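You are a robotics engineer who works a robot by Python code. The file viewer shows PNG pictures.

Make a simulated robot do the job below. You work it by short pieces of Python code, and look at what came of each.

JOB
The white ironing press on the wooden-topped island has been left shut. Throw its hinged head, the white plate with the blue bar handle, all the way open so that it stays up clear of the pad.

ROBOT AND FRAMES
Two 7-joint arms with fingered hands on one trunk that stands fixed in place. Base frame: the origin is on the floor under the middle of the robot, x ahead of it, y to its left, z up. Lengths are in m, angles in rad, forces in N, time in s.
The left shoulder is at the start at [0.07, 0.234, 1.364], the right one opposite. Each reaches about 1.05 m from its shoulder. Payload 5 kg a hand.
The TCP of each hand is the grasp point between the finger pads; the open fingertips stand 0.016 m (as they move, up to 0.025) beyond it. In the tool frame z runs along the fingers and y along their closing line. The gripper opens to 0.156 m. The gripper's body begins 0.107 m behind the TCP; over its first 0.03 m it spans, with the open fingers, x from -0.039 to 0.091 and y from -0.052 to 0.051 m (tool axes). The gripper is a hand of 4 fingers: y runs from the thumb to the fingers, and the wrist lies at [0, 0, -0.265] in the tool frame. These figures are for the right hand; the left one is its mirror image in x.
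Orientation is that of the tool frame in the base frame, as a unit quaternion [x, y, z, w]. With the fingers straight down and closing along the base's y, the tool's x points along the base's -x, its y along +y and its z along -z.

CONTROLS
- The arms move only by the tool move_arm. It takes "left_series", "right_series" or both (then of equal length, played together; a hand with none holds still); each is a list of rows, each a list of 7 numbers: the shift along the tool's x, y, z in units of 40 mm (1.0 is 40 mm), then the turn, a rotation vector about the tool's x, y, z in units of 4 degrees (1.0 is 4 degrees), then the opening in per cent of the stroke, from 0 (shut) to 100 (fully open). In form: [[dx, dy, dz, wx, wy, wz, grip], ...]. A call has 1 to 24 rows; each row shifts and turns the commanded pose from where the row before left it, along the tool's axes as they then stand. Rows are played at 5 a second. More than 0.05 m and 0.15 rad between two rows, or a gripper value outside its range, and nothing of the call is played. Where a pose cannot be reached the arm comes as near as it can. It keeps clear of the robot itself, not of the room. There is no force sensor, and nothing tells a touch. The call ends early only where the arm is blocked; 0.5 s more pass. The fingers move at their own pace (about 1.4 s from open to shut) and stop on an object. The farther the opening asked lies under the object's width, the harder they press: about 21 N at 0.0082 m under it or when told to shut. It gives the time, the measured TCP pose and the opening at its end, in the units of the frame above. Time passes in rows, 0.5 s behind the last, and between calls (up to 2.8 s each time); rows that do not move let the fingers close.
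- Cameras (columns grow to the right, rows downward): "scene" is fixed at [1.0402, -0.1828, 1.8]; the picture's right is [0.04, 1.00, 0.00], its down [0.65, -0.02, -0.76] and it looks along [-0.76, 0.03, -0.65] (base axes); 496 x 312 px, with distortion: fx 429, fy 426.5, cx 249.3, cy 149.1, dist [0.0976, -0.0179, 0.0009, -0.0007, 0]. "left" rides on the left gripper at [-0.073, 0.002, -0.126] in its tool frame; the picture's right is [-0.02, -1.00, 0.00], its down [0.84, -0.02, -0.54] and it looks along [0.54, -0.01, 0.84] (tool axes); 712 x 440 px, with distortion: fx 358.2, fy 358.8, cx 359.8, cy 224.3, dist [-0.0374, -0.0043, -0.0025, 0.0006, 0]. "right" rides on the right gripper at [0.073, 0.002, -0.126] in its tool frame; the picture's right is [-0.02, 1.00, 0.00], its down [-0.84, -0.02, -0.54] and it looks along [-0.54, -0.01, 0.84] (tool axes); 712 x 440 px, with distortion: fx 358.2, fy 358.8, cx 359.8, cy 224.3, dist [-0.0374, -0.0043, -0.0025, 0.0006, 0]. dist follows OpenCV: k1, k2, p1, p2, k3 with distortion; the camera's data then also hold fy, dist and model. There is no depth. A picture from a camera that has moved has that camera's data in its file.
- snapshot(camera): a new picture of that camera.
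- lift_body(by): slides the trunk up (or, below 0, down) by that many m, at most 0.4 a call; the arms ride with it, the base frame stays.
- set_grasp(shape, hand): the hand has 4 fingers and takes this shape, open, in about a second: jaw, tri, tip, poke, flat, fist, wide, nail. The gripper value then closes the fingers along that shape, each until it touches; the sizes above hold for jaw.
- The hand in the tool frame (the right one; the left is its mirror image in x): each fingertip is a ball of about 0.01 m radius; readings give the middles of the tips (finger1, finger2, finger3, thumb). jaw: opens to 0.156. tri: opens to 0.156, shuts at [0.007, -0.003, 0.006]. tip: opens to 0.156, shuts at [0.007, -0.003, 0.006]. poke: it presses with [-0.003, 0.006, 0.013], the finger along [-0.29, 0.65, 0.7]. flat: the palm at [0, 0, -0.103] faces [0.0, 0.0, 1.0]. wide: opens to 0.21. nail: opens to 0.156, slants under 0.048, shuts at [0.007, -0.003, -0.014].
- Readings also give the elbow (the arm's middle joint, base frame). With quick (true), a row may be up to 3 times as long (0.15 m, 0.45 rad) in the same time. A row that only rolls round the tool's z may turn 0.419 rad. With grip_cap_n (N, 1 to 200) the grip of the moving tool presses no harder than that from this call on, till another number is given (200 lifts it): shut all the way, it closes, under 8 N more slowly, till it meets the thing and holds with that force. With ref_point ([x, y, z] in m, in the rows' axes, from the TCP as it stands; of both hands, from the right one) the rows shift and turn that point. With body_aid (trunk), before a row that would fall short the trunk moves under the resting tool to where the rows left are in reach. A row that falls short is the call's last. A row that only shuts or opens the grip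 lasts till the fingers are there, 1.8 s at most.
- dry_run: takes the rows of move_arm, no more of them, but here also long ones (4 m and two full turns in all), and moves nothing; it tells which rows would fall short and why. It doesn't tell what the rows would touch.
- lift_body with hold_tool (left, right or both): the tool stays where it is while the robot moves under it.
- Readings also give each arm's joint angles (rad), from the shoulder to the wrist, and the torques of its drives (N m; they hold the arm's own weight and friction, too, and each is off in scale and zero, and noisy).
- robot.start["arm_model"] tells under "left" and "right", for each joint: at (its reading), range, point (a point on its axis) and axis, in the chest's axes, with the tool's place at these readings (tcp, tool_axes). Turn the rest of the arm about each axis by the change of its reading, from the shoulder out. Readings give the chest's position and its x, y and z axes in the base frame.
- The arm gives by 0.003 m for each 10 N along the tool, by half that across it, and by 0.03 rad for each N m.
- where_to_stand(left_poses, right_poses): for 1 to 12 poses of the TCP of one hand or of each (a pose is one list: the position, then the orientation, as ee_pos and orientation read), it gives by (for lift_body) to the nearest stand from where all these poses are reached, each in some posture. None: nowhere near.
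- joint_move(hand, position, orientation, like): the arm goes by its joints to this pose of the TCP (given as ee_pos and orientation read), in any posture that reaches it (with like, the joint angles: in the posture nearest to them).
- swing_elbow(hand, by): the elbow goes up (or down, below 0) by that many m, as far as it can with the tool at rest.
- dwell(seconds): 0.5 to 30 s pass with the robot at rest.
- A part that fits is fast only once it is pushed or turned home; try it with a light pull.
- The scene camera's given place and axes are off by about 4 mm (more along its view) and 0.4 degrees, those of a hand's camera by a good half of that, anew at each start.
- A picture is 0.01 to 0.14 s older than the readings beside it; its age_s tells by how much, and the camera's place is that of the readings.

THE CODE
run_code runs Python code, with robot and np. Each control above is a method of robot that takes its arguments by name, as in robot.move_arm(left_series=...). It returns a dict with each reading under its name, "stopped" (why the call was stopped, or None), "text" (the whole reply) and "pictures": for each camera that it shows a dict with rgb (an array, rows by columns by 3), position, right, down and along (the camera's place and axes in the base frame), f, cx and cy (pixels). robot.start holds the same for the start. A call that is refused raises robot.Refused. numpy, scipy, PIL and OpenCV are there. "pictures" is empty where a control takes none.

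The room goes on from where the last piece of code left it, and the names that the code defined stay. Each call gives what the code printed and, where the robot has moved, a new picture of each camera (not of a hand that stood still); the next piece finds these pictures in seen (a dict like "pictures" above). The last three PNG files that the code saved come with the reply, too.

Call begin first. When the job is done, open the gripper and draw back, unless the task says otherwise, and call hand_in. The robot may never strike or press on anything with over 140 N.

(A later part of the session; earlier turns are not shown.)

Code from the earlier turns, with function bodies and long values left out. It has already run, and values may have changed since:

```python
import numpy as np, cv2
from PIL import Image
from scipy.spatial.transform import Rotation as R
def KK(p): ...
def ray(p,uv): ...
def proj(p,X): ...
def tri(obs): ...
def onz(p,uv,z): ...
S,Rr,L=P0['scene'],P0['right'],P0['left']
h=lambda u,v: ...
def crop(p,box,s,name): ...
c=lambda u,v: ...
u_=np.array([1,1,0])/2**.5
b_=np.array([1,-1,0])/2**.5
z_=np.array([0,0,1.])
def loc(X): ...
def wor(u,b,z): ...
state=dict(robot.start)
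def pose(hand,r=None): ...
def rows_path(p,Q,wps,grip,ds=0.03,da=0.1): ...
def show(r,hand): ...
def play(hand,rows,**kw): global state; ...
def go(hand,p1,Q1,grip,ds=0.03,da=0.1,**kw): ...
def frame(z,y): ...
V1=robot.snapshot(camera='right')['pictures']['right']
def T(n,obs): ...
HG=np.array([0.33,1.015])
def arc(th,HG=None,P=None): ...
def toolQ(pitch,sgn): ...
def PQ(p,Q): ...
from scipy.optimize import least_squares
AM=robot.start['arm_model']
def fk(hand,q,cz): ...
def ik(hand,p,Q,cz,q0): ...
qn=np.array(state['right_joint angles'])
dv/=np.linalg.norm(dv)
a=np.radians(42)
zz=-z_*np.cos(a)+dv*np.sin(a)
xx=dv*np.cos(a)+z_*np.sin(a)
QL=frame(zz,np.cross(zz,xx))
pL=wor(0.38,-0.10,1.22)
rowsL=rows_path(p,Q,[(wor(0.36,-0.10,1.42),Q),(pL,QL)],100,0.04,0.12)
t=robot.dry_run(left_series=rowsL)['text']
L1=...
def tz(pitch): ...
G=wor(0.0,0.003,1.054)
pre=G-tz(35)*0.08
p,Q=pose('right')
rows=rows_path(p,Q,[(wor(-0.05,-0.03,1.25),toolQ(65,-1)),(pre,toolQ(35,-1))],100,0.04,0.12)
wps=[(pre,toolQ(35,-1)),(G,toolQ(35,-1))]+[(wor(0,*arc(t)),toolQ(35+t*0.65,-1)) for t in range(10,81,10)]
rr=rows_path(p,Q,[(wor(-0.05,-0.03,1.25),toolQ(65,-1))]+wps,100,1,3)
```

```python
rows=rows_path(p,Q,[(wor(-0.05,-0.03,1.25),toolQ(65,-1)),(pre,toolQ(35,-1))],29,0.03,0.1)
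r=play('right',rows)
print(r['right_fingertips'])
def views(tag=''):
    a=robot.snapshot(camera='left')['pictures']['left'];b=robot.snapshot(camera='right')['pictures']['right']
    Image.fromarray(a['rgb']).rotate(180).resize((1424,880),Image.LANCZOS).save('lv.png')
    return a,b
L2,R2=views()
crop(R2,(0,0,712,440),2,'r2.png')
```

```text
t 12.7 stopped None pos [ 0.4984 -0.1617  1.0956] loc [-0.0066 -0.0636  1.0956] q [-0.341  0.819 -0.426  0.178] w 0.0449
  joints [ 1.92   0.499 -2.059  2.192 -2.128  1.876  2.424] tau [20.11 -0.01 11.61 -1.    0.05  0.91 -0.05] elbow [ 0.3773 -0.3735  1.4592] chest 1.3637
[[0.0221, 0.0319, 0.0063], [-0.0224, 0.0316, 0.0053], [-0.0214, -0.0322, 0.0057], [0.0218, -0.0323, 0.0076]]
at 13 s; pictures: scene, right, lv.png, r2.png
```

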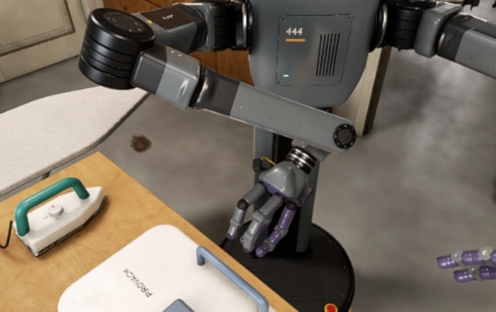

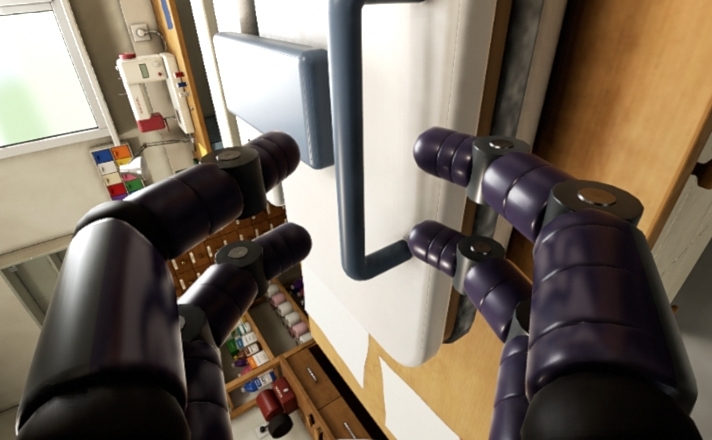

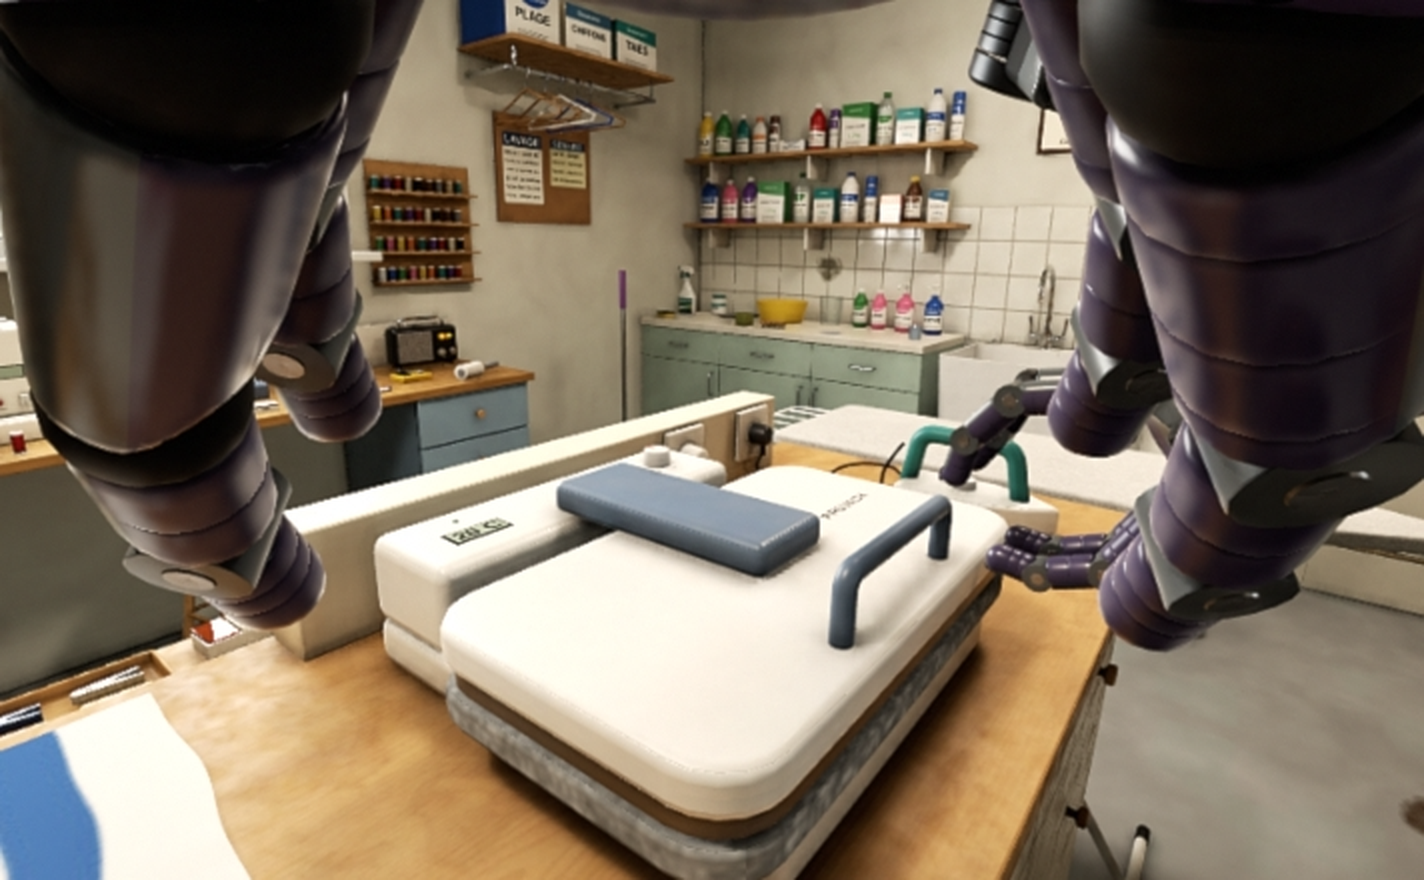

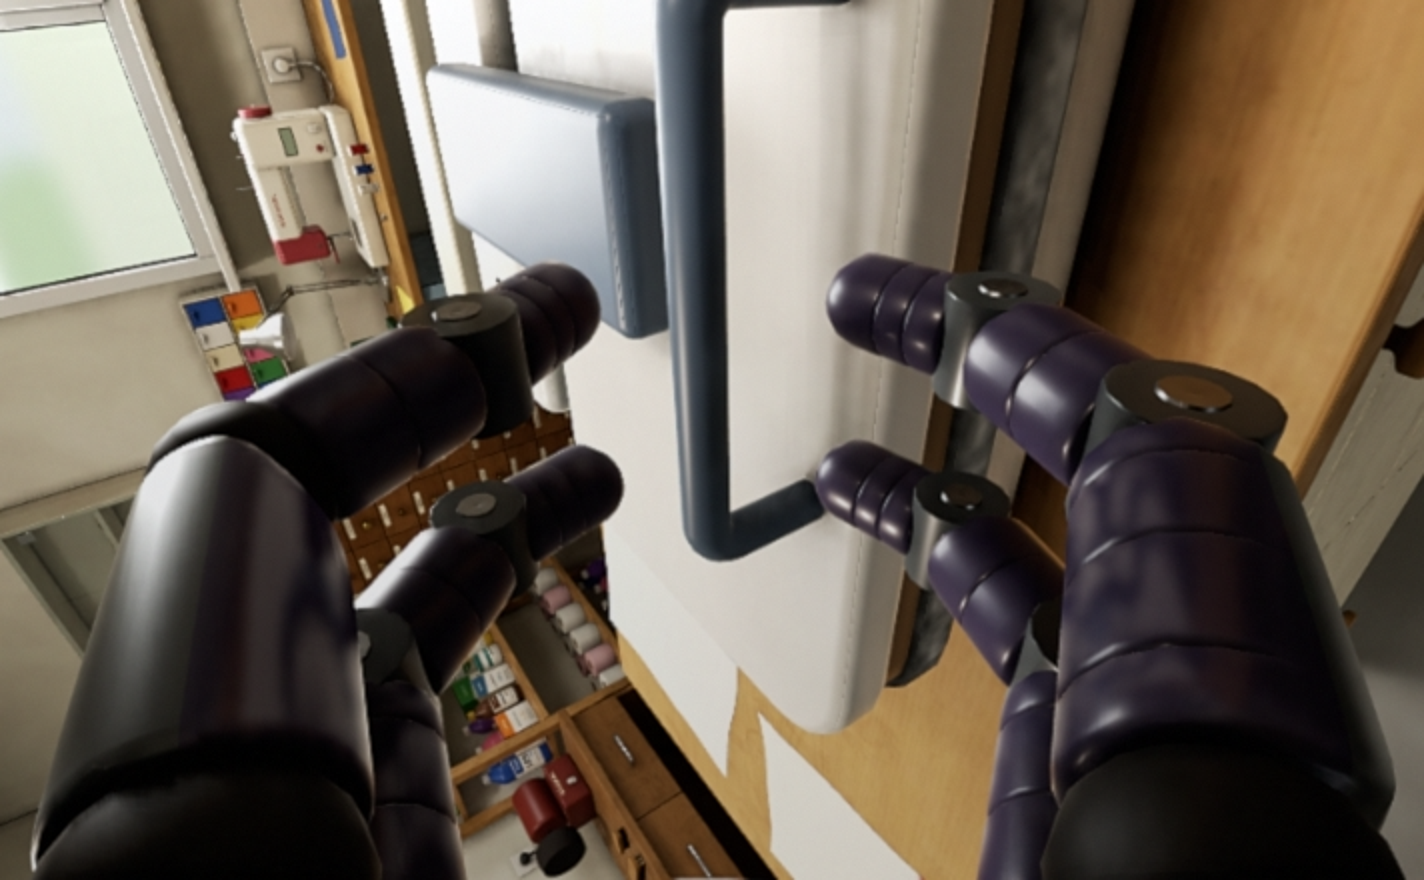

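```python
p,Q=pose('right')
for uu in (-0.085,-0.04,0,0.04,0.088):
    X=wor(uu,0.002,1.053);print(uu,proj(R2,X)*2+.5,Q.inv().apply(X-p))
B=T('B',[(R2,h(711,538)),(L2,(711-(848-.5)/2,439-(572-.5)/2)),(Rr,h(904,460))])
print(Q.inv().apply(B-p))
for tip in state['right_fingertips']:
    print(proj(R2,p+Q.apply(tip))*2+.5)
for uv in [(692,100),(698,250),(703,400),(708,510)]:
    o,d=ray(R2,h(*uv)); 
    # cut with plane b=0.002
    t=(0.002-loc(o)[1])/(d@b_);X=o+t*d;print(loc(X),Q.inv().apply(X-p))
```

```text
-0.085 [[708.3246 -43.8513]] [ 0.0787 -0.0026  0.0778]
-0.04 [[713.4908 155.6829]] [ 0.0337 -0.0027  0.078 ]
0 [[717.2065 297.5007]] [-0.0063 -0.0027  0.0782]
0.04 [[720.2752 413.648 ]] [-0.0463 -0.0028  0.0783]
0.088 [[723.299  527.2556]] [-0.0943 -0.0029  0.0785]
B [ 0.6127 -0.1399  1.056 ] loc [0.0897 0.0018 1.056 ] [0.0025, 0.0016, 0.0016]
[-0.096  -0.0053  0.0767]
[[891.9621 290.3619]]
[[870.567  482.4521]]
[[586.8455 483.2703]]
[[560.0566 297.1155]]
[-0.0542  0.002   1.0591] [ 0.048  -0.0077  0.0744]
[-0.0156  0.002   1.0591] [ 0.0093 -0.0077  0.0746]
[0.0327 0.002  1.0595] [-0.0389 -0.0081  0.0746]
[0.0771 0.002  1.0593] [-0.0834 -0.008   0.0749]
at 13 s; pictures: none, as the robot has not moved
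```

```python
HB=np.array([0.002,1.056])
G=wor(0.0,*HB)
PITCH=31
p,Q=pose('right')
rows=rows_path(p,Q,[(G-tz(PITCH)*0.05,toolQ(PITCH,-1))],21,0.01,0.03)
r=play('right',rows)
r=go('right',G-tz(PITCH)*0.025,toolQ(PITCH,-1),21,0.008)
L3,R3=views()
p,Q=pose('right');print(Q.inv().apply(G-p), proj(R3,G))
```

```text
t 13.8 stopped None pos [ 0.5228 -0.1727  1.0825] loc [ 0.0029 -0.0385  1.0825] q [-0.333  0.805 -0.455  0.186] w 0.0337
  joints [ 1.895  0.466 -2.114  2.136 -2.201  1.881  2.431] tau [20.81  0.32 11.17 -0.32 -0.04  0.96  0.  ] elbow [ 0.3844 -0.3666  1.4489] chest 1.3627
t 14.8 stopped None pos [ 0.5341 -0.1889  1.0689] loc [-0.0006 -0.0191  1.0689] q [-0.331  0.804 -0.457  0.19 ] w 0.0337
  joints [ 1.888  0.494 -2.155  2.124 -2.25   1.843  2.424] tau [21.35 -0.17 11.29 -0.33 -0.09  1.04  0.01] elbow [ 0.3799 -0.3781  1.4483] chest 1.3627
[-0.0006  0.0003  0.0247] [[360.0468 178.559 ]]
at 15 s; pictures: scene, right, lv.png
```

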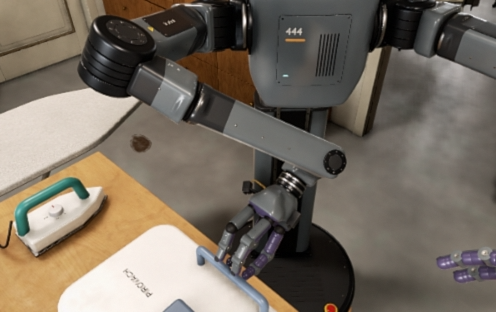

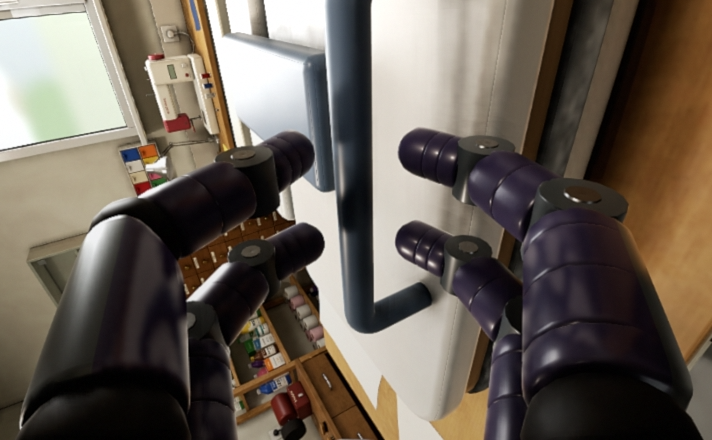

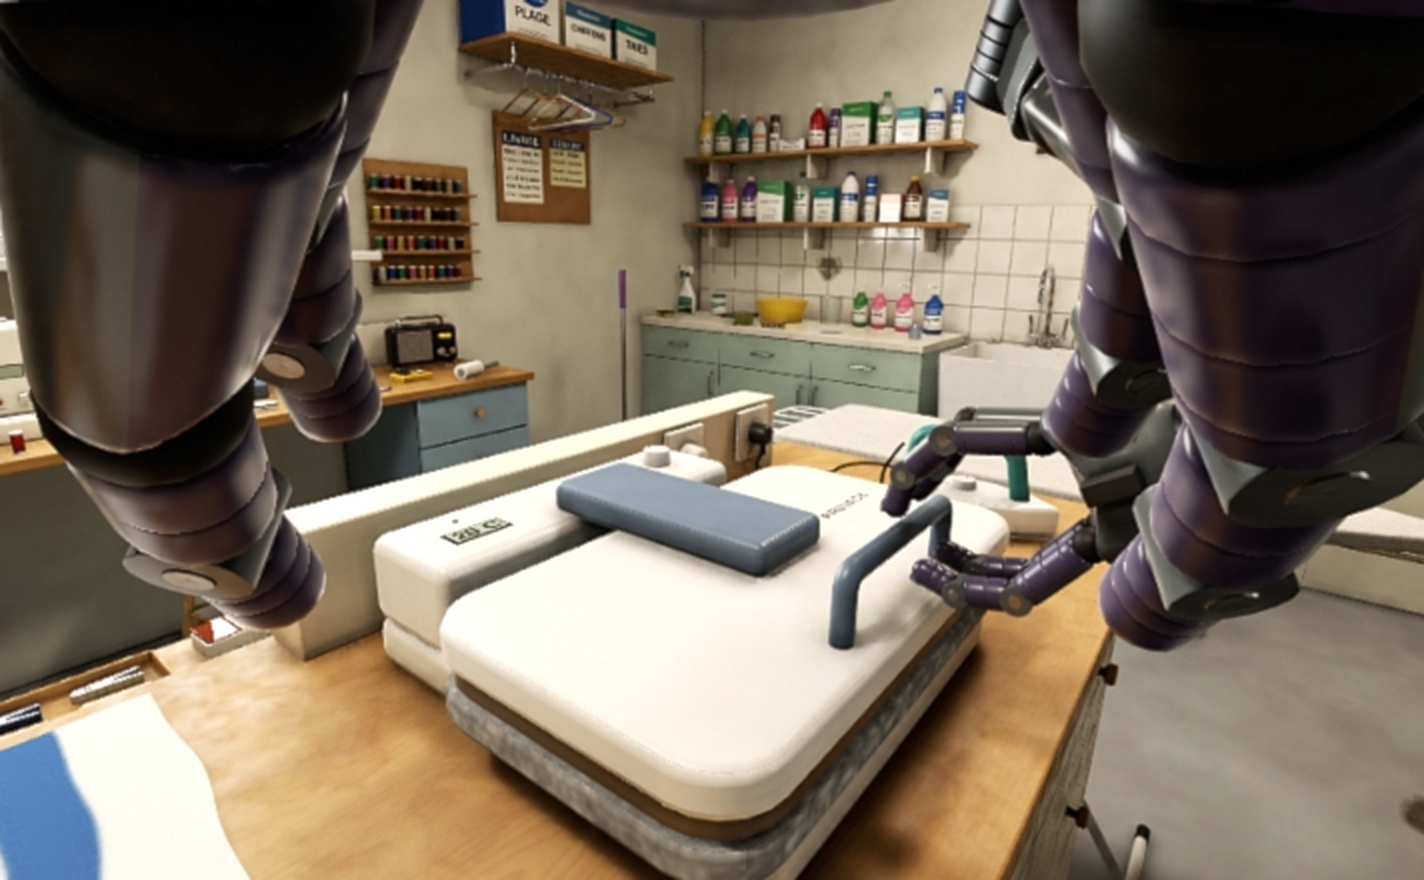

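```python
r=go('right',G+tz(PITCH)*0.004,toolQ(PITCH,-1),18,0.006)
r=go('right',G+tz(PITCH)*0.011,toolQ(PITCH,-1),12,0.003)
tau0=np.array(r['right_joint torques'])
r=play('right',[[0,0,0,0,0,0,0]]*2)
print(r['right_fingertips'])
L4,R4=views()
```

```text
t 16.3 stopped None pos [ 0.5508 -0.2044  1.0555] loc [0.0003 0.0037 1.0555] q [-0.335  0.804 -0.454  0.188] w 0.0287
  joints [ 1.887  0.529 -2.192  2.101 -2.293  1.787  2.389] tau [22.16 -0.26 11.04 -0.2  -0.19  0.91  0.03] elbow [ 0.3747 -0.3855  1.4426] chest 1.3627
t 17.4 stopped None pos [ 0.5575 -0.2101  1.0472] loc [0.001  0.0124 1.0472] q [-0.335  0.804 -0.454  0.188] w 0.0178
  joints [ 1.885  0.529 -2.213  2.087 -2.304  1.765  2.391] tau [21.73 -0.13 11.15 -0.38 -0.19  0.96  0.  ] elbow [ 0.3747 -0.3855  1.4426] chest 1.364
t 19.0 stopped None pos [ 0.5573 -0.2124  1.049 ] loc [-0.0008  0.0139  1.049 ] q [-0.333  0.804 -0.455  0.188] w 0.0
  joints [ 1.885  0.531 -2.213  2.086 -2.307  1.766  2.395] tau [20.5  -1.21 11.01  0.34  0.44  0.69 -0.04] elbow [ 0.3767 -0.3884  1.4448] chest 1.364
[[0.0221, 0.0065, 0.004], [-0.0217, 0.0062, 0.0049], [-0.022, -0.0065, 0.0048], [0.0221, -0.0074, 0.0052]]
at 19 s; pictures: scene, right, lv.png
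```

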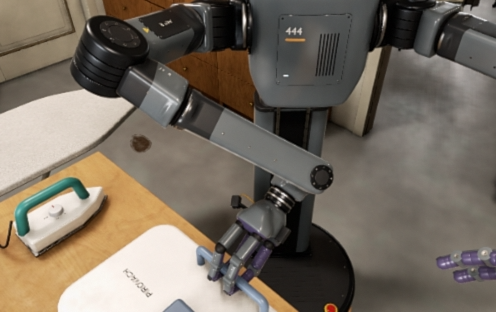

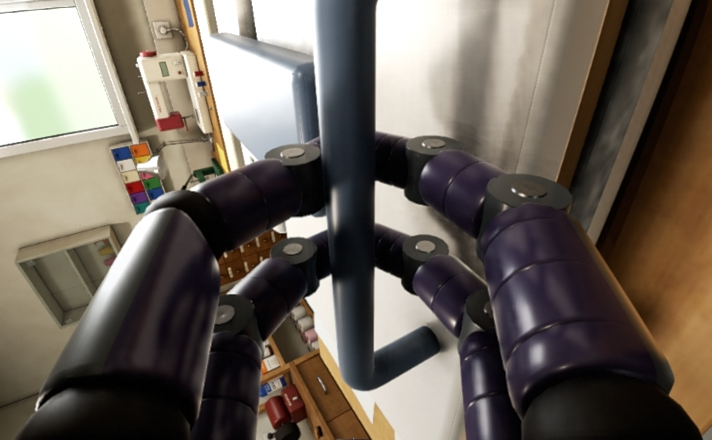

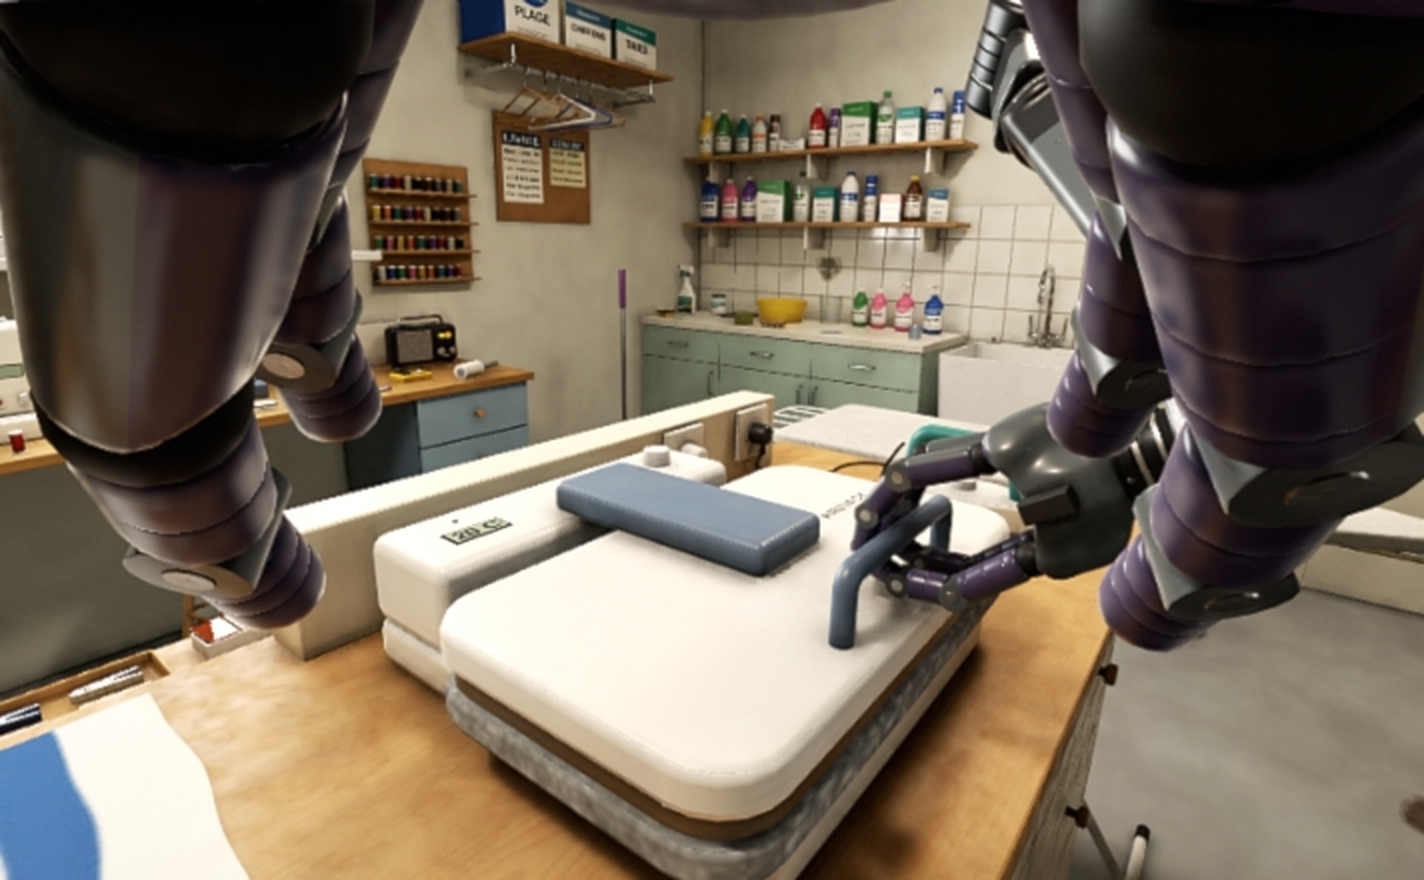

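```python
DEP=0.014
def pitch_of(t): return 31+0.65*t
def tcp_at(t): return wor(0,*arc(t))+tz(pitch_of(t))*DEP, toolQ(pitch_of(t),-1)
def sweep(t0,t1,step=1.5,**kw):
    n=int(np.ceil(abs(t1-t0)/step))
    p,Q=pose('right')
    rows=rows_path(p,Q,[tcp_at(t) for t in np.linspace(t0,t1,n+1)[1:]],0,0.04,0.12)
    r=play('right',rows,**kw)
    p,Q=pose('right');print('  err (tool)',Q.inv().apply(p-tcp_at(t1)[0]),'tips',np.array(r['right_fingertips'])[:,1:].ravel())
    return r
r=sweep(0,12,1.0)
L5,R5=views()
```

```text
t 21.9 stopped None pos [ 0.5698 -0.2212  1.1143] loc [0.0018 0.029  1.1143] q [-0.345  0.832 -0.401  0.167] w 0.0
  joints [ 2.033  0.707 -2.135  2.129 -2.155  1.684  2.189] tau [24.89 -0.88 14.   -3.34 -1.32  1.66 -0.02] elbow [ 0.3322 -0.4391  1.476 ] chest 1.3649
  err (tool) [-0.0018 -0.0001  0.0004] tips [ 0.0073  0.0055  0.007   0.0047 -0.0065  0.0048 -0.0051  0.0044]
at 22 s; pictures: scene, right, lv.png
```

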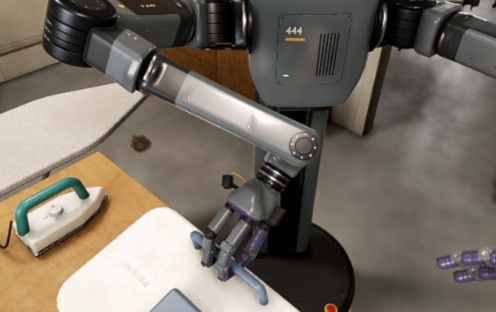

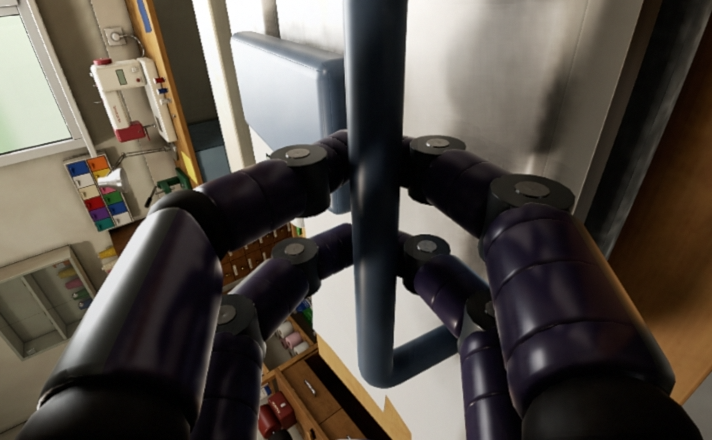

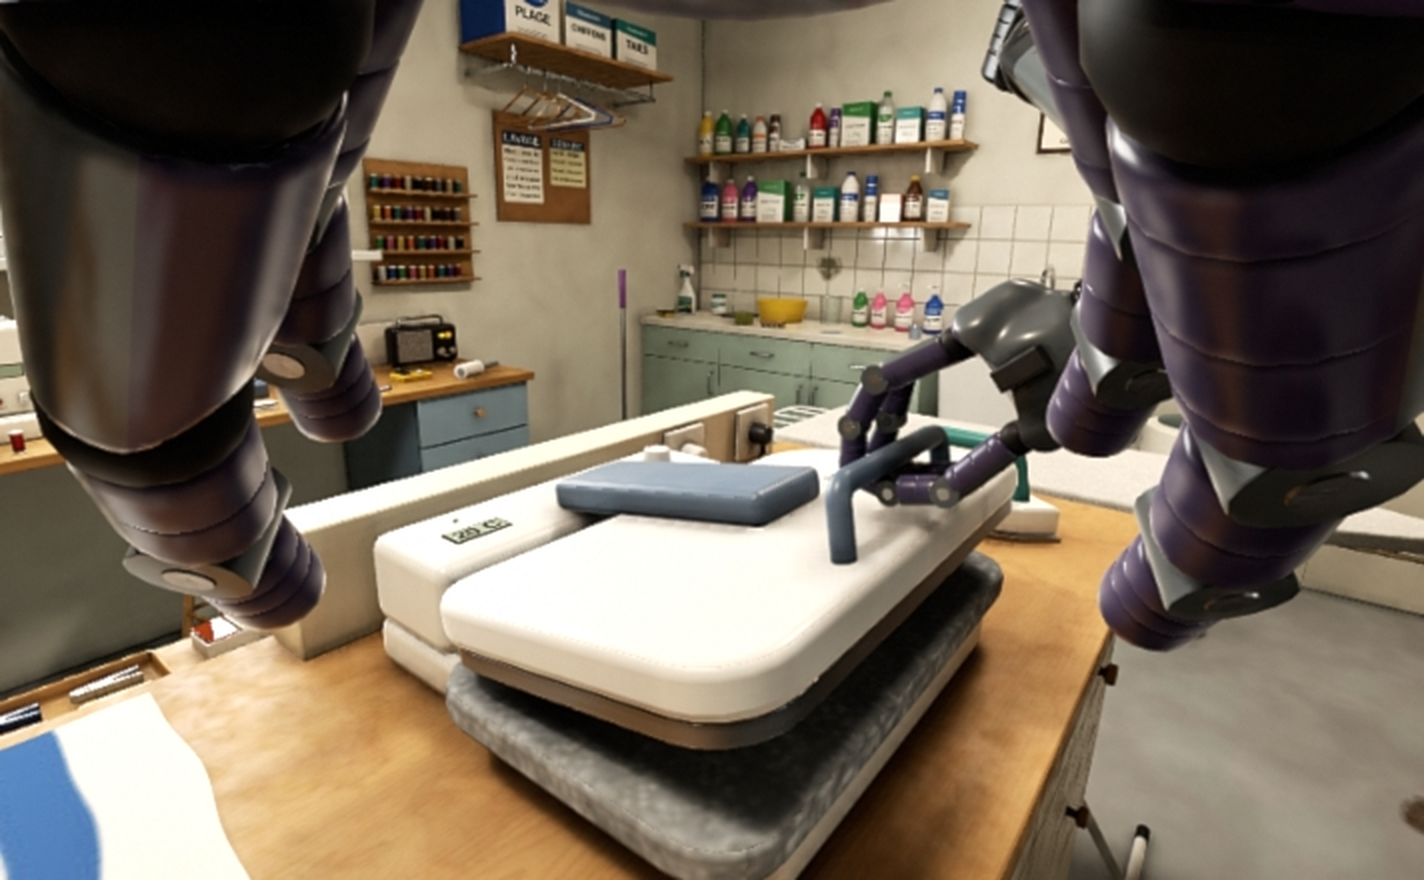

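```python
r=sweep(12,28,1.0)
L6,R6=views()
```

```text
t 25.6 stopped None pos [ 0.5963 -0.251   1.1936] loc [-0.0005  0.0688  1.1936] q [-0.358  0.866 -0.323  0.133] w 0.0
  joints [ 2.169  0.909 -2.042  2.046 -1.934  1.62   1.845] tau [24.34 -3.45 15.55 -5.26 -1.41  1.07 -0.08] elbow [ 0.2749 -0.4935  1.486 ] chest 1.3643
  err (tool) [0.0005 0.0006 0.0008] tips [ 0.0073  0.0055  0.007   0.0047 -0.0065  0.0048 -0.0051  0.0044]
at 26 s; pictures: scene, right, lv.png
```

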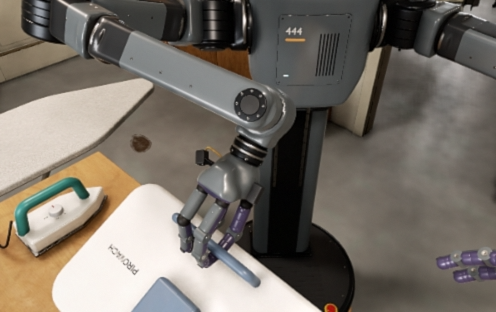

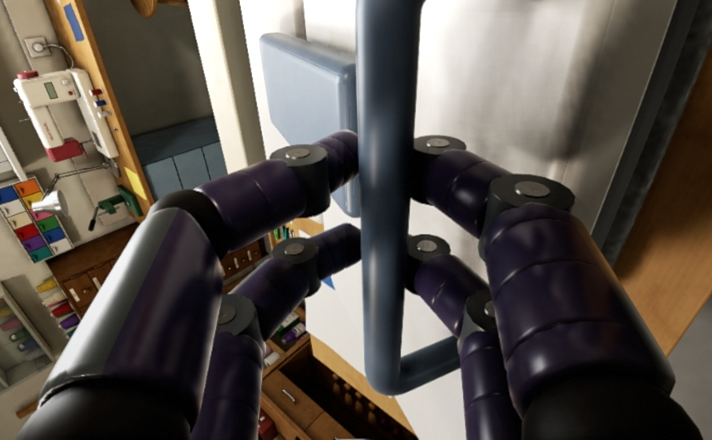

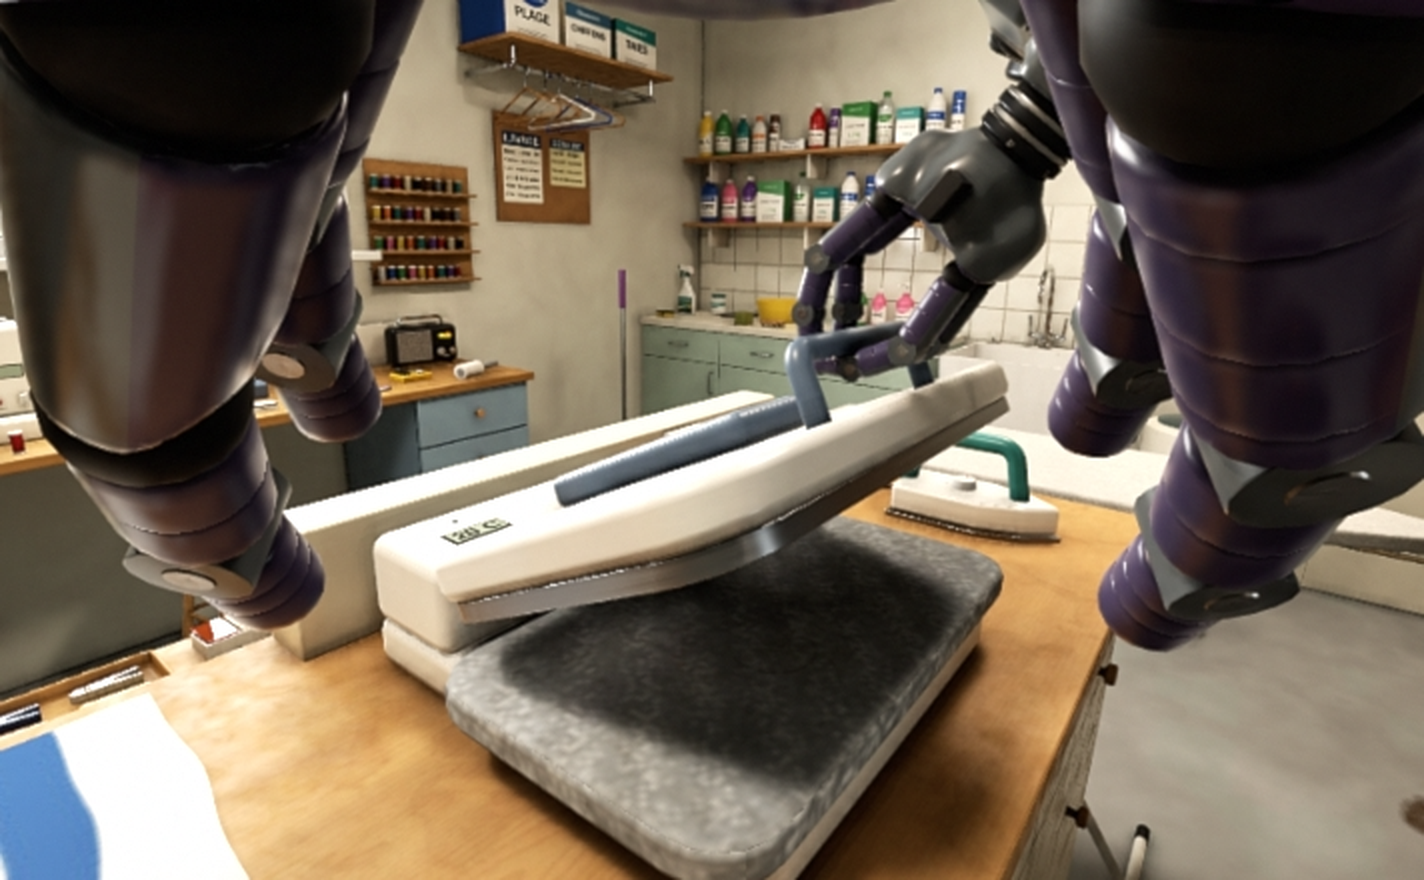

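```python
def onu(p,uv,u):
    o,d=ray(p,uv);t=(u-loc(o)[0])/(d@u_);return loc(o+t*d)
lv=lambda u,v:(711-(u-.5)/2,439-(v-.5)/2)
for n,Rp,uv,Lp,luv in [(0,R4,(358,374),L4,(848,574)),(12,R5,(377,370),L5,(840,484)),(28,R6,(384,378),L6,(799,352))]:
    a=onu(Rp,uv,0.088); X,e=tri([(Rp,uv),(Lp,lv(*luv))]);X=loc(X)
    print(n,a,X,e,'rad',np.linalg.norm(a[1:]-HG),np.linalg.norm(X[1:]-HG))
for n,Lp,luv in [(0,L4,(841,638)),(12,L5,(843,556)),(28,L6,(817,422))]:
    a=onu(Lp,lv(*luv),0.095);print('foot',n,a,np.linalg.norm(a[1:]-HG),np.degrees(np.arctan2(a[2]-HG[1],HG[0]-a[1])))
def jac(q,cz):
    p0=fk('right',q,cz)[0];J=np.zeros((3,7))
    for i in range(7):
        d=np.zeros(7);d[i]=1e-5;J[:,i]=(fk('right',q+d,cz)[0]-p0)/1e-5
    return J
def baseshift(Lp):
    g=lambda P:cv2.cvtColor(P['rgb'],cv2.COLOR_RGB2GRAY).astype(np.float32)[::-1,::-1]
    a,b=g(L6),g(Lp);out=[]
    for (x0,y0,x1,y1) in [(180,300,230,350),(220,350,300,410),(470,290,510,340)]:
        m=cv2.matchTemplate(b[y0-8:y1+8,x0-8:x1+8],a[y0:y1,x0:x1],cv2.TM_CCOEFF_NORMED)
        l=cv2.minMaxLoc(m)[3];out.append((l[0]-8,l[1]-8))
    return out
TH=28
def step(t1):
    global TH
    r0=state;r=sweep(TH,t1,0.75);TH=t1
    q=np.array(r['right_joint angles']);J=jac(q,r['chest position'][2])
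    dt=np.array(r['right_joint torques'])-np.array(r0['right_joint torques'])
    a=np.radians(t1+7);tan=b_*np.sin(a)+z_*np.cos(a)
    F=np.linalg.lstsq(J.T,dt,rcond=None)[0]
    tips=np.array(r['right_fingertips'])
    print('  TH',t1,'dF tan',round(F@tan,1),'|dF|',round(np.linalg.norm(F),1),'tip y',round(tips[:2,1].mean(),4))
    return abs(F@tan)<9 and tips[:2,1].mean()<0.0105 and not r['stopped']
for t in (31,34,37,40,43):
    if not step(t):break
L7,R7=views();print(baseshift(L7))
```

```text
0 [0.088  0.0009 1.0599] [0.0908 0.001  1.0573] [0.0022, 0.0022] rad 0.33217589757942484 0.33170515713989995
12 [0.088  0.0109 1.1193] [0.0908 0.0112 1.1166] [0.0019, 0.0019] rad 0.33571391123437166 0.3346067785354875
28 [0.088  0.0473 1.2019] [0.0901 0.047  1.1988] [0.0023, 0.0023] rad 0.33894841154121697 0.3374786247680401
foot 0 [ 0.095  -0.0006  1.0103] 0.330616140024015 -0.8124951591652791
foot 12 [0.095  0.0023 1.0687] 0.3320287210086664 9.29905801416378
foot 28 [0.095  0.0269 1.1545] 0.3336673935102148 24.714939580588645
t 26.6 stopped None pos [ 0.6015 -0.2562  1.2078] loc [-0.0005  0.0762  1.2078] q [-0.361  0.872 -0.307  0.126] w 0.0
  joints [ 2.18   0.932 -2.023  2.009 -1.894  1.618  1.784] tau [24.17 -3.68 16.11 -5.69 -1.26  0.54 -0.09] elbow [ 0.2701 -0.497   1.4862] chest 1.3643
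  err (tool) [ 0.0005  0.0023 -0.0013] tips [ 0.0073  0.0055  0.007   0.0047 -0.0065  0.0048 -0.0051  0.0044]
  TH 31 dF tan -0.1 |dF| 2.1 tip y 0.0072
t 27.7 stopped None pos [ 0.6119 -0.2648  1.2209] loc [0.0008 0.0896 1.2209] q [-0.362  0.877 -0.291  0.122] w 0.0
  joints [ 2.187  0.956 -2.005  1.967 -1.861  1.613  1.716] tau [24.51 -3.78 16.12 -6.1  -1.47  0.5  -0.06] elbow [ 0.261  -0.5053  1.4834] chest 1.3643
  err (tool) [-0.0008  0.      0.0004] tips [ 0.0073  0.0055  0.007   0.0047 -0.0065  0.0048 -0.0051  0.0044]
  TH 34 dF tan 0.7 |dF| 1.0 tip y 0.0072
t 29.0 stopped None pos [ 0.6186 -0.2728  1.2358] loc [-0.0001  0.1     1.2358] q [-0.366  0.88  -0.278  0.116] w 0.0
  joints [ 2.213  0.969 -2.011  1.922 -1.819  1.602  1.649] tau [24.17 -4.41 15.57 -6.69 -1.58  0.59 -0.1 ] elbow [ 0.2553 -0.5067  1.4876] chest 1.3646
  err (tool) [ 0.0001 -0.0006 -0.0022] tips [ 0.0073  0.0055  0.007   0.0047 -0.0065  0.0048 -0.0051  0.0044]
  TH 37 dF tan -0.1 |dF| 2.0 tip y 0.0072
t 30.1 stopped None pos [ 0.6255 -0.2813  1.2461] loc [-0.0013  0.1109  1.2461] q [-0.369  0.885 -0.262  0.108] w 0.0
  joints [ 2.211  0.976 -1.997  1.869 -1.782  1.602  1.588] tau [23.61 -4.43 15.34 -7.16 -1.78  0.15 -0.03] elbow [ 0.2549 -0.5106  1.4847] chest 1.3637
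  err (tool) [ 0.0013  0.0012 -0.0015] tips [ 0.0073  0.0055  0.007   0.0047 -0.0065  0.0048 -0.0051  0.0044]
  TH 40 dF tan 0.2 |dF| 2.7 tip y 0.0072
t 31.3 stopped None pos [ 0.6382 -0.2915  1.2567] loc [0.0005 0.1271 1.2567] q [-0.369  0.89  -0.249  0.101] w 0.0
  joints [ 2.21   0.977 -1.983  1.808 -1.752  1.604  1.531] tau [24.04 -4.5  15.34 -7.16 -1.72 -0.33 -0.05] elbow [ 0.2551 -0.5101  1.4861] chest 1.3637
  err (tool) [-0.0005 -0.0015  0.0009] tips [ 0.0073  0.0055  0.007   0.0047 -0.0065  0.0048 -0.0051  0.0044]
  TH 43 dF tan 0.3 |dF| 0.8 tip y 0.0072
[(0, 0), (0, 0), (0, 0)]
at 31 s; pictures: scene, right, lv.png
```

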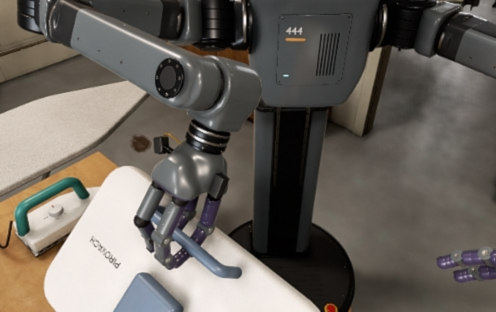

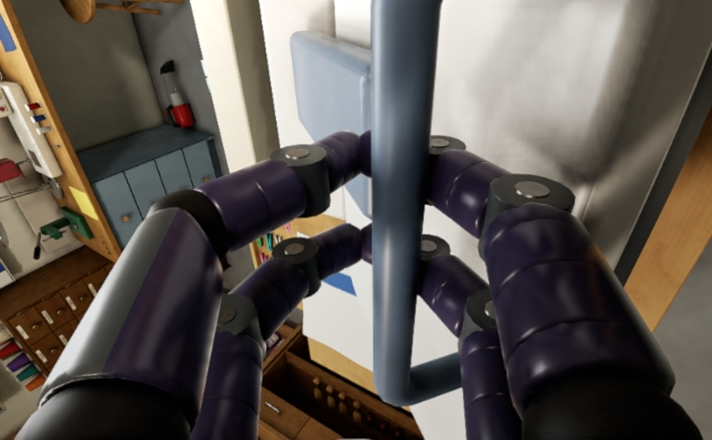

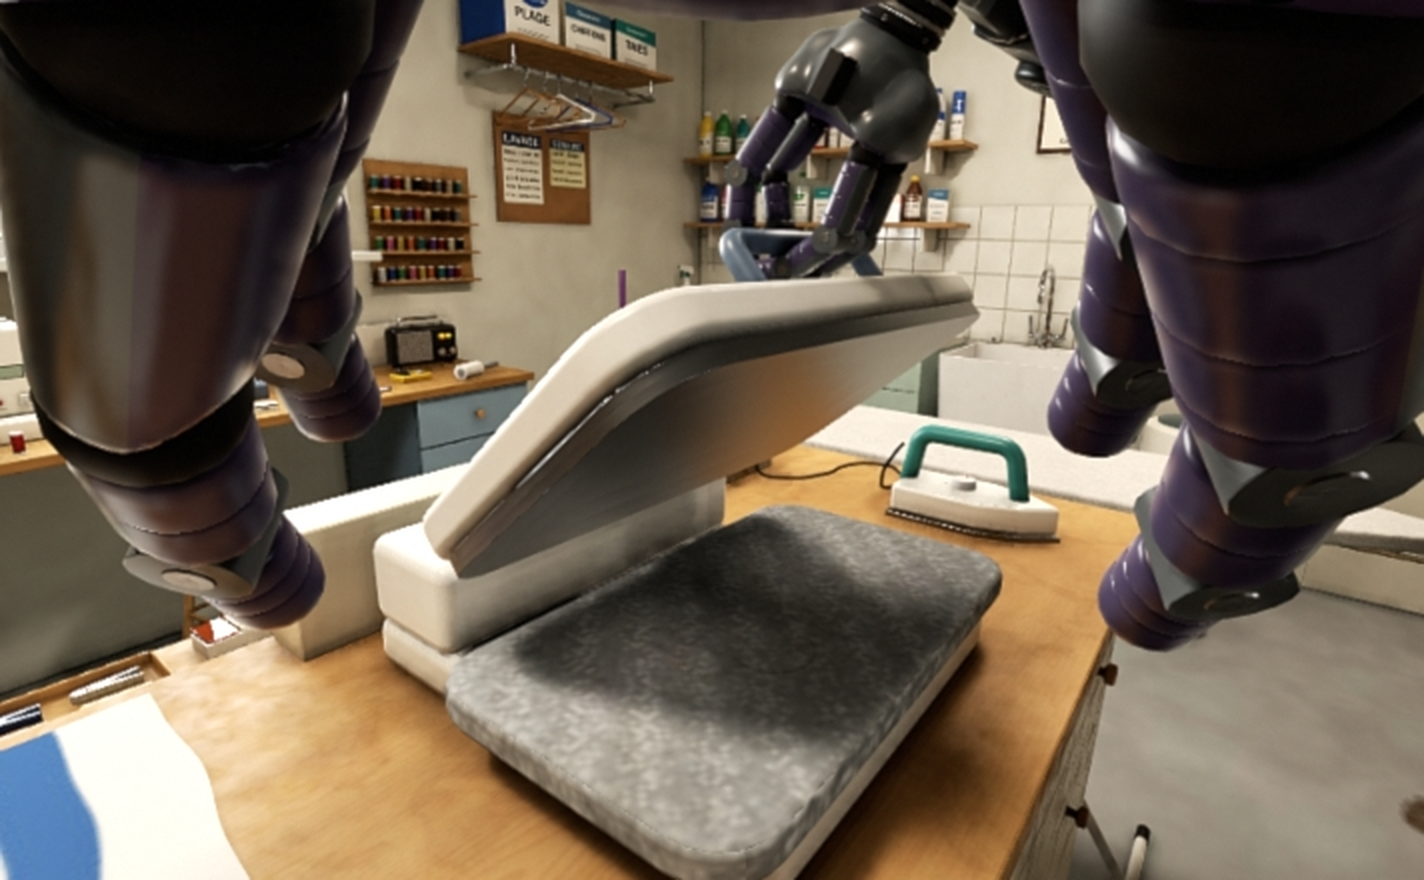

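```python
pts=[onu(Rp,uv,0.088)[1:] for Rp,uv in [(R4,(358,374)),(R5,(377,370)),(R6,(384,378)),(R7,(393,388))]]
def fit(pts):
    pts=np.array(pts)
    s=least_squares(lambda x:np.r_[np.linalg.norm(pts-x[:2],axis=1)-x[2],0.03*(x[0]-0.335)],[0.33,1.02,0.33])
    print(s.x,s.fun);return s.x
print(pts);x=fit(pts)
ang=lambda P:np.degrees(np.arctan2(P[1]-x[1],x[0]-P[0]))
print([ang(P)-ang(pts[0]) for P in pts])
```

```text
[array([0.0009, 1.0599]), array([0.0109, 1.1193]), array([0.0473, 1.2019]), array([0.1008, 1.2711])]
[0.338  1.029  0.3387] [-0.0002  0.0006 -0.0005  0.0002  0.0001]
[np.float64(0.0), np.float64(10.2087635624455), np.float64(25.51472785666086), np.float64(40.351405343937245)]
at 31 s; pictures: none, as the robot has not moved
```

```python
HG=np.array([0.335,1.023])
for t in (44,46.5,49,51.5,54,56.5,59):
    if not step(t):break
L8,R8=views();print(baseshift(L8))
```

```text
t 32.2 stopped None pos [ 0.6404 -0.2926  1.2624] loc [0.0013 0.1294 1.2624] q [-0.368  0.892 -0.243  0.103] w 0.0
  joints [ 2.213  0.981 -1.972  1.799 -1.74   1.609  1.518] tau [26.57 -6.42 18.57 -5.08 -0.3  -0.3  -0.02] elbow [ 0.2536 -0.5075  1.4847] chest 1.3644
  err (tool) [-0.0013 -0.0016  0.0051] tips [ 0.0073  0.0055  0.007   0.0047 -0.0065  0.0048 -0.0051  0.0044]
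  TH 44 dF tan -2.2 |dF| 9.2 tip y 0.0072
t 33.2 stopped None pos [ 0.6455 -0.2993  1.2744] loc [0.0001 0.1377 1.2744] q [-0.371  0.896 -0.227  0.093] w 0.0
  joints [ 2.213  0.981 -1.958  1.749 -1.703  1.625  1.464] tau [27.89 -7.52 20.1  -4.79  0.44  0.18 -0.06] elbow [ 0.2536 -0.5075  1.4847] chest 1.3646
  err (tool) [-0.0001 -0.0009  0.0011] tips [ 0.0073  0.0055  0.007   0.0047 -0.0065  0.0048 -0.0051  0.0044]
  TH 46.5 dF tan -0.6 |dF| 4.1 tip y 0.0072
t 34.4 stopped None pos [ 0.6528 -0.3078  1.2824] loc [-0.0007  0.1489  1.2824] q [-0.37   0.898 -0.218  0.093] w 0.0
  joints [ 2.211  0.983 -1.948  1.705 -1.686  1.627  1.424] tau [28.27 -7.68 19.94 -5.06  0.27  0.51 -0.1 ] elbow [ 0.2536 -0.5075  1.4847] chest 1.3646
  err (tool) [ 0.0007 -0.0005  0.0015] tips [ 0.0073  0.0055  0.007   0.0047 -0.0065  0.0041 -0.0051  0.0044]
  TH 49 dF tan 0.4 |dF| 0.7 tip y 0.0072
t 35.6 stopped None pos [ 0.6609 -0.3154  1.2899] loc [-0.0004  0.16    1.2899] q [-0.373  0.901 -0.205  0.083] w 0.0
  joints [ 2.204  0.972 -1.937  1.644 -1.656  1.639  1.372] tau [29.78 -7.85 20.62 -4.39  0.5   0.4  -0.03] elbow [ 0.2565 -0.505   1.4835] chest 1.3646
  err (tool) [0.0003 0.0003 0.0017] tips [ 0.0073  0.0055  0.007   0.0047 -0.0064  0.0044 -0.0051  0.0044]
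  TH 51.5 dF tan -0.4 |dF| 3.0 tip y 0.0072
t 36.7 stopped None pos [ 0.6685 -0.3231  1.2972] loc [-0.0004  0.1708  1.2972] q [-0.375  0.904 -0.19   0.08 ] w 0.0
  joints [ 2.199  0.967 -1.925  1.592 -1.634  1.642  1.326] tau [30.6  -8.88 21.58 -4.85  0.61 -0.06 -0.06] elbow [ 0.2583 -0.5044  1.4865] chest 1.3643
  err (tool) [0.0004 0.0015 0.0013] tips [ 0.0073  0.0055  0.007   0.0047 -0.005   0.0034 -0.0051  0.0044]
  TH 54 dF tan 1.0 |dF| 2.7 tip y 0.0072
t 37.8 stopped None pos [ 0.6791 -0.3333  1.3066] loc [-0.0001  0.1855  1.3066] q [-0.376  0.906 -0.18   0.073] w 0.0
  joints [ 2.206  0.948 -1.941  1.522 -1.6    1.641  1.272] tau [31.38 -9.75 21.89 -5.04  0.94 -0.59 -0.05] elbow [ 0.2625 -0.5026  1.493 ] chest 1.3669
  err (tool) [ 0.0001 -0.0017 -0.    ] tips [ 0.0073  0.0055  0.007   0.0047 -0.0056  0.0046 -0.0051  0.0044]
  TH 56.5 dF tan 0.5 |dF| 2.0 tip y 0.0072
t 39.0 stopped None pos [ 0.6871 -0.3405  1.3133] loc [0.0004 0.1963 1.3133] q [-0.378  0.908 -0.165  0.068] w 0.0
  joints [ 2.196  0.937 -1.93   1.461 -1.576  1.649  1.227] tau [32.53 -9.48 22.03 -4.55  1.01 -0.95 -0.03] elbow [ 0.2665 -0.4983  1.4921] chest 1.3669
  err (tool) [-0.0004  0.0001 -0.0011] tips [ 0.0073  0.0055  0.007   0.0047 -0.0064  0.0045 -0.0051  0.0044]
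  TH 59 dF tan -0.1 |dF| 1.6 tip y 0.0072
[(0, -1), (1, -1), (1, 0)]
at 39 s; pictures: scene, right, lv.png
```

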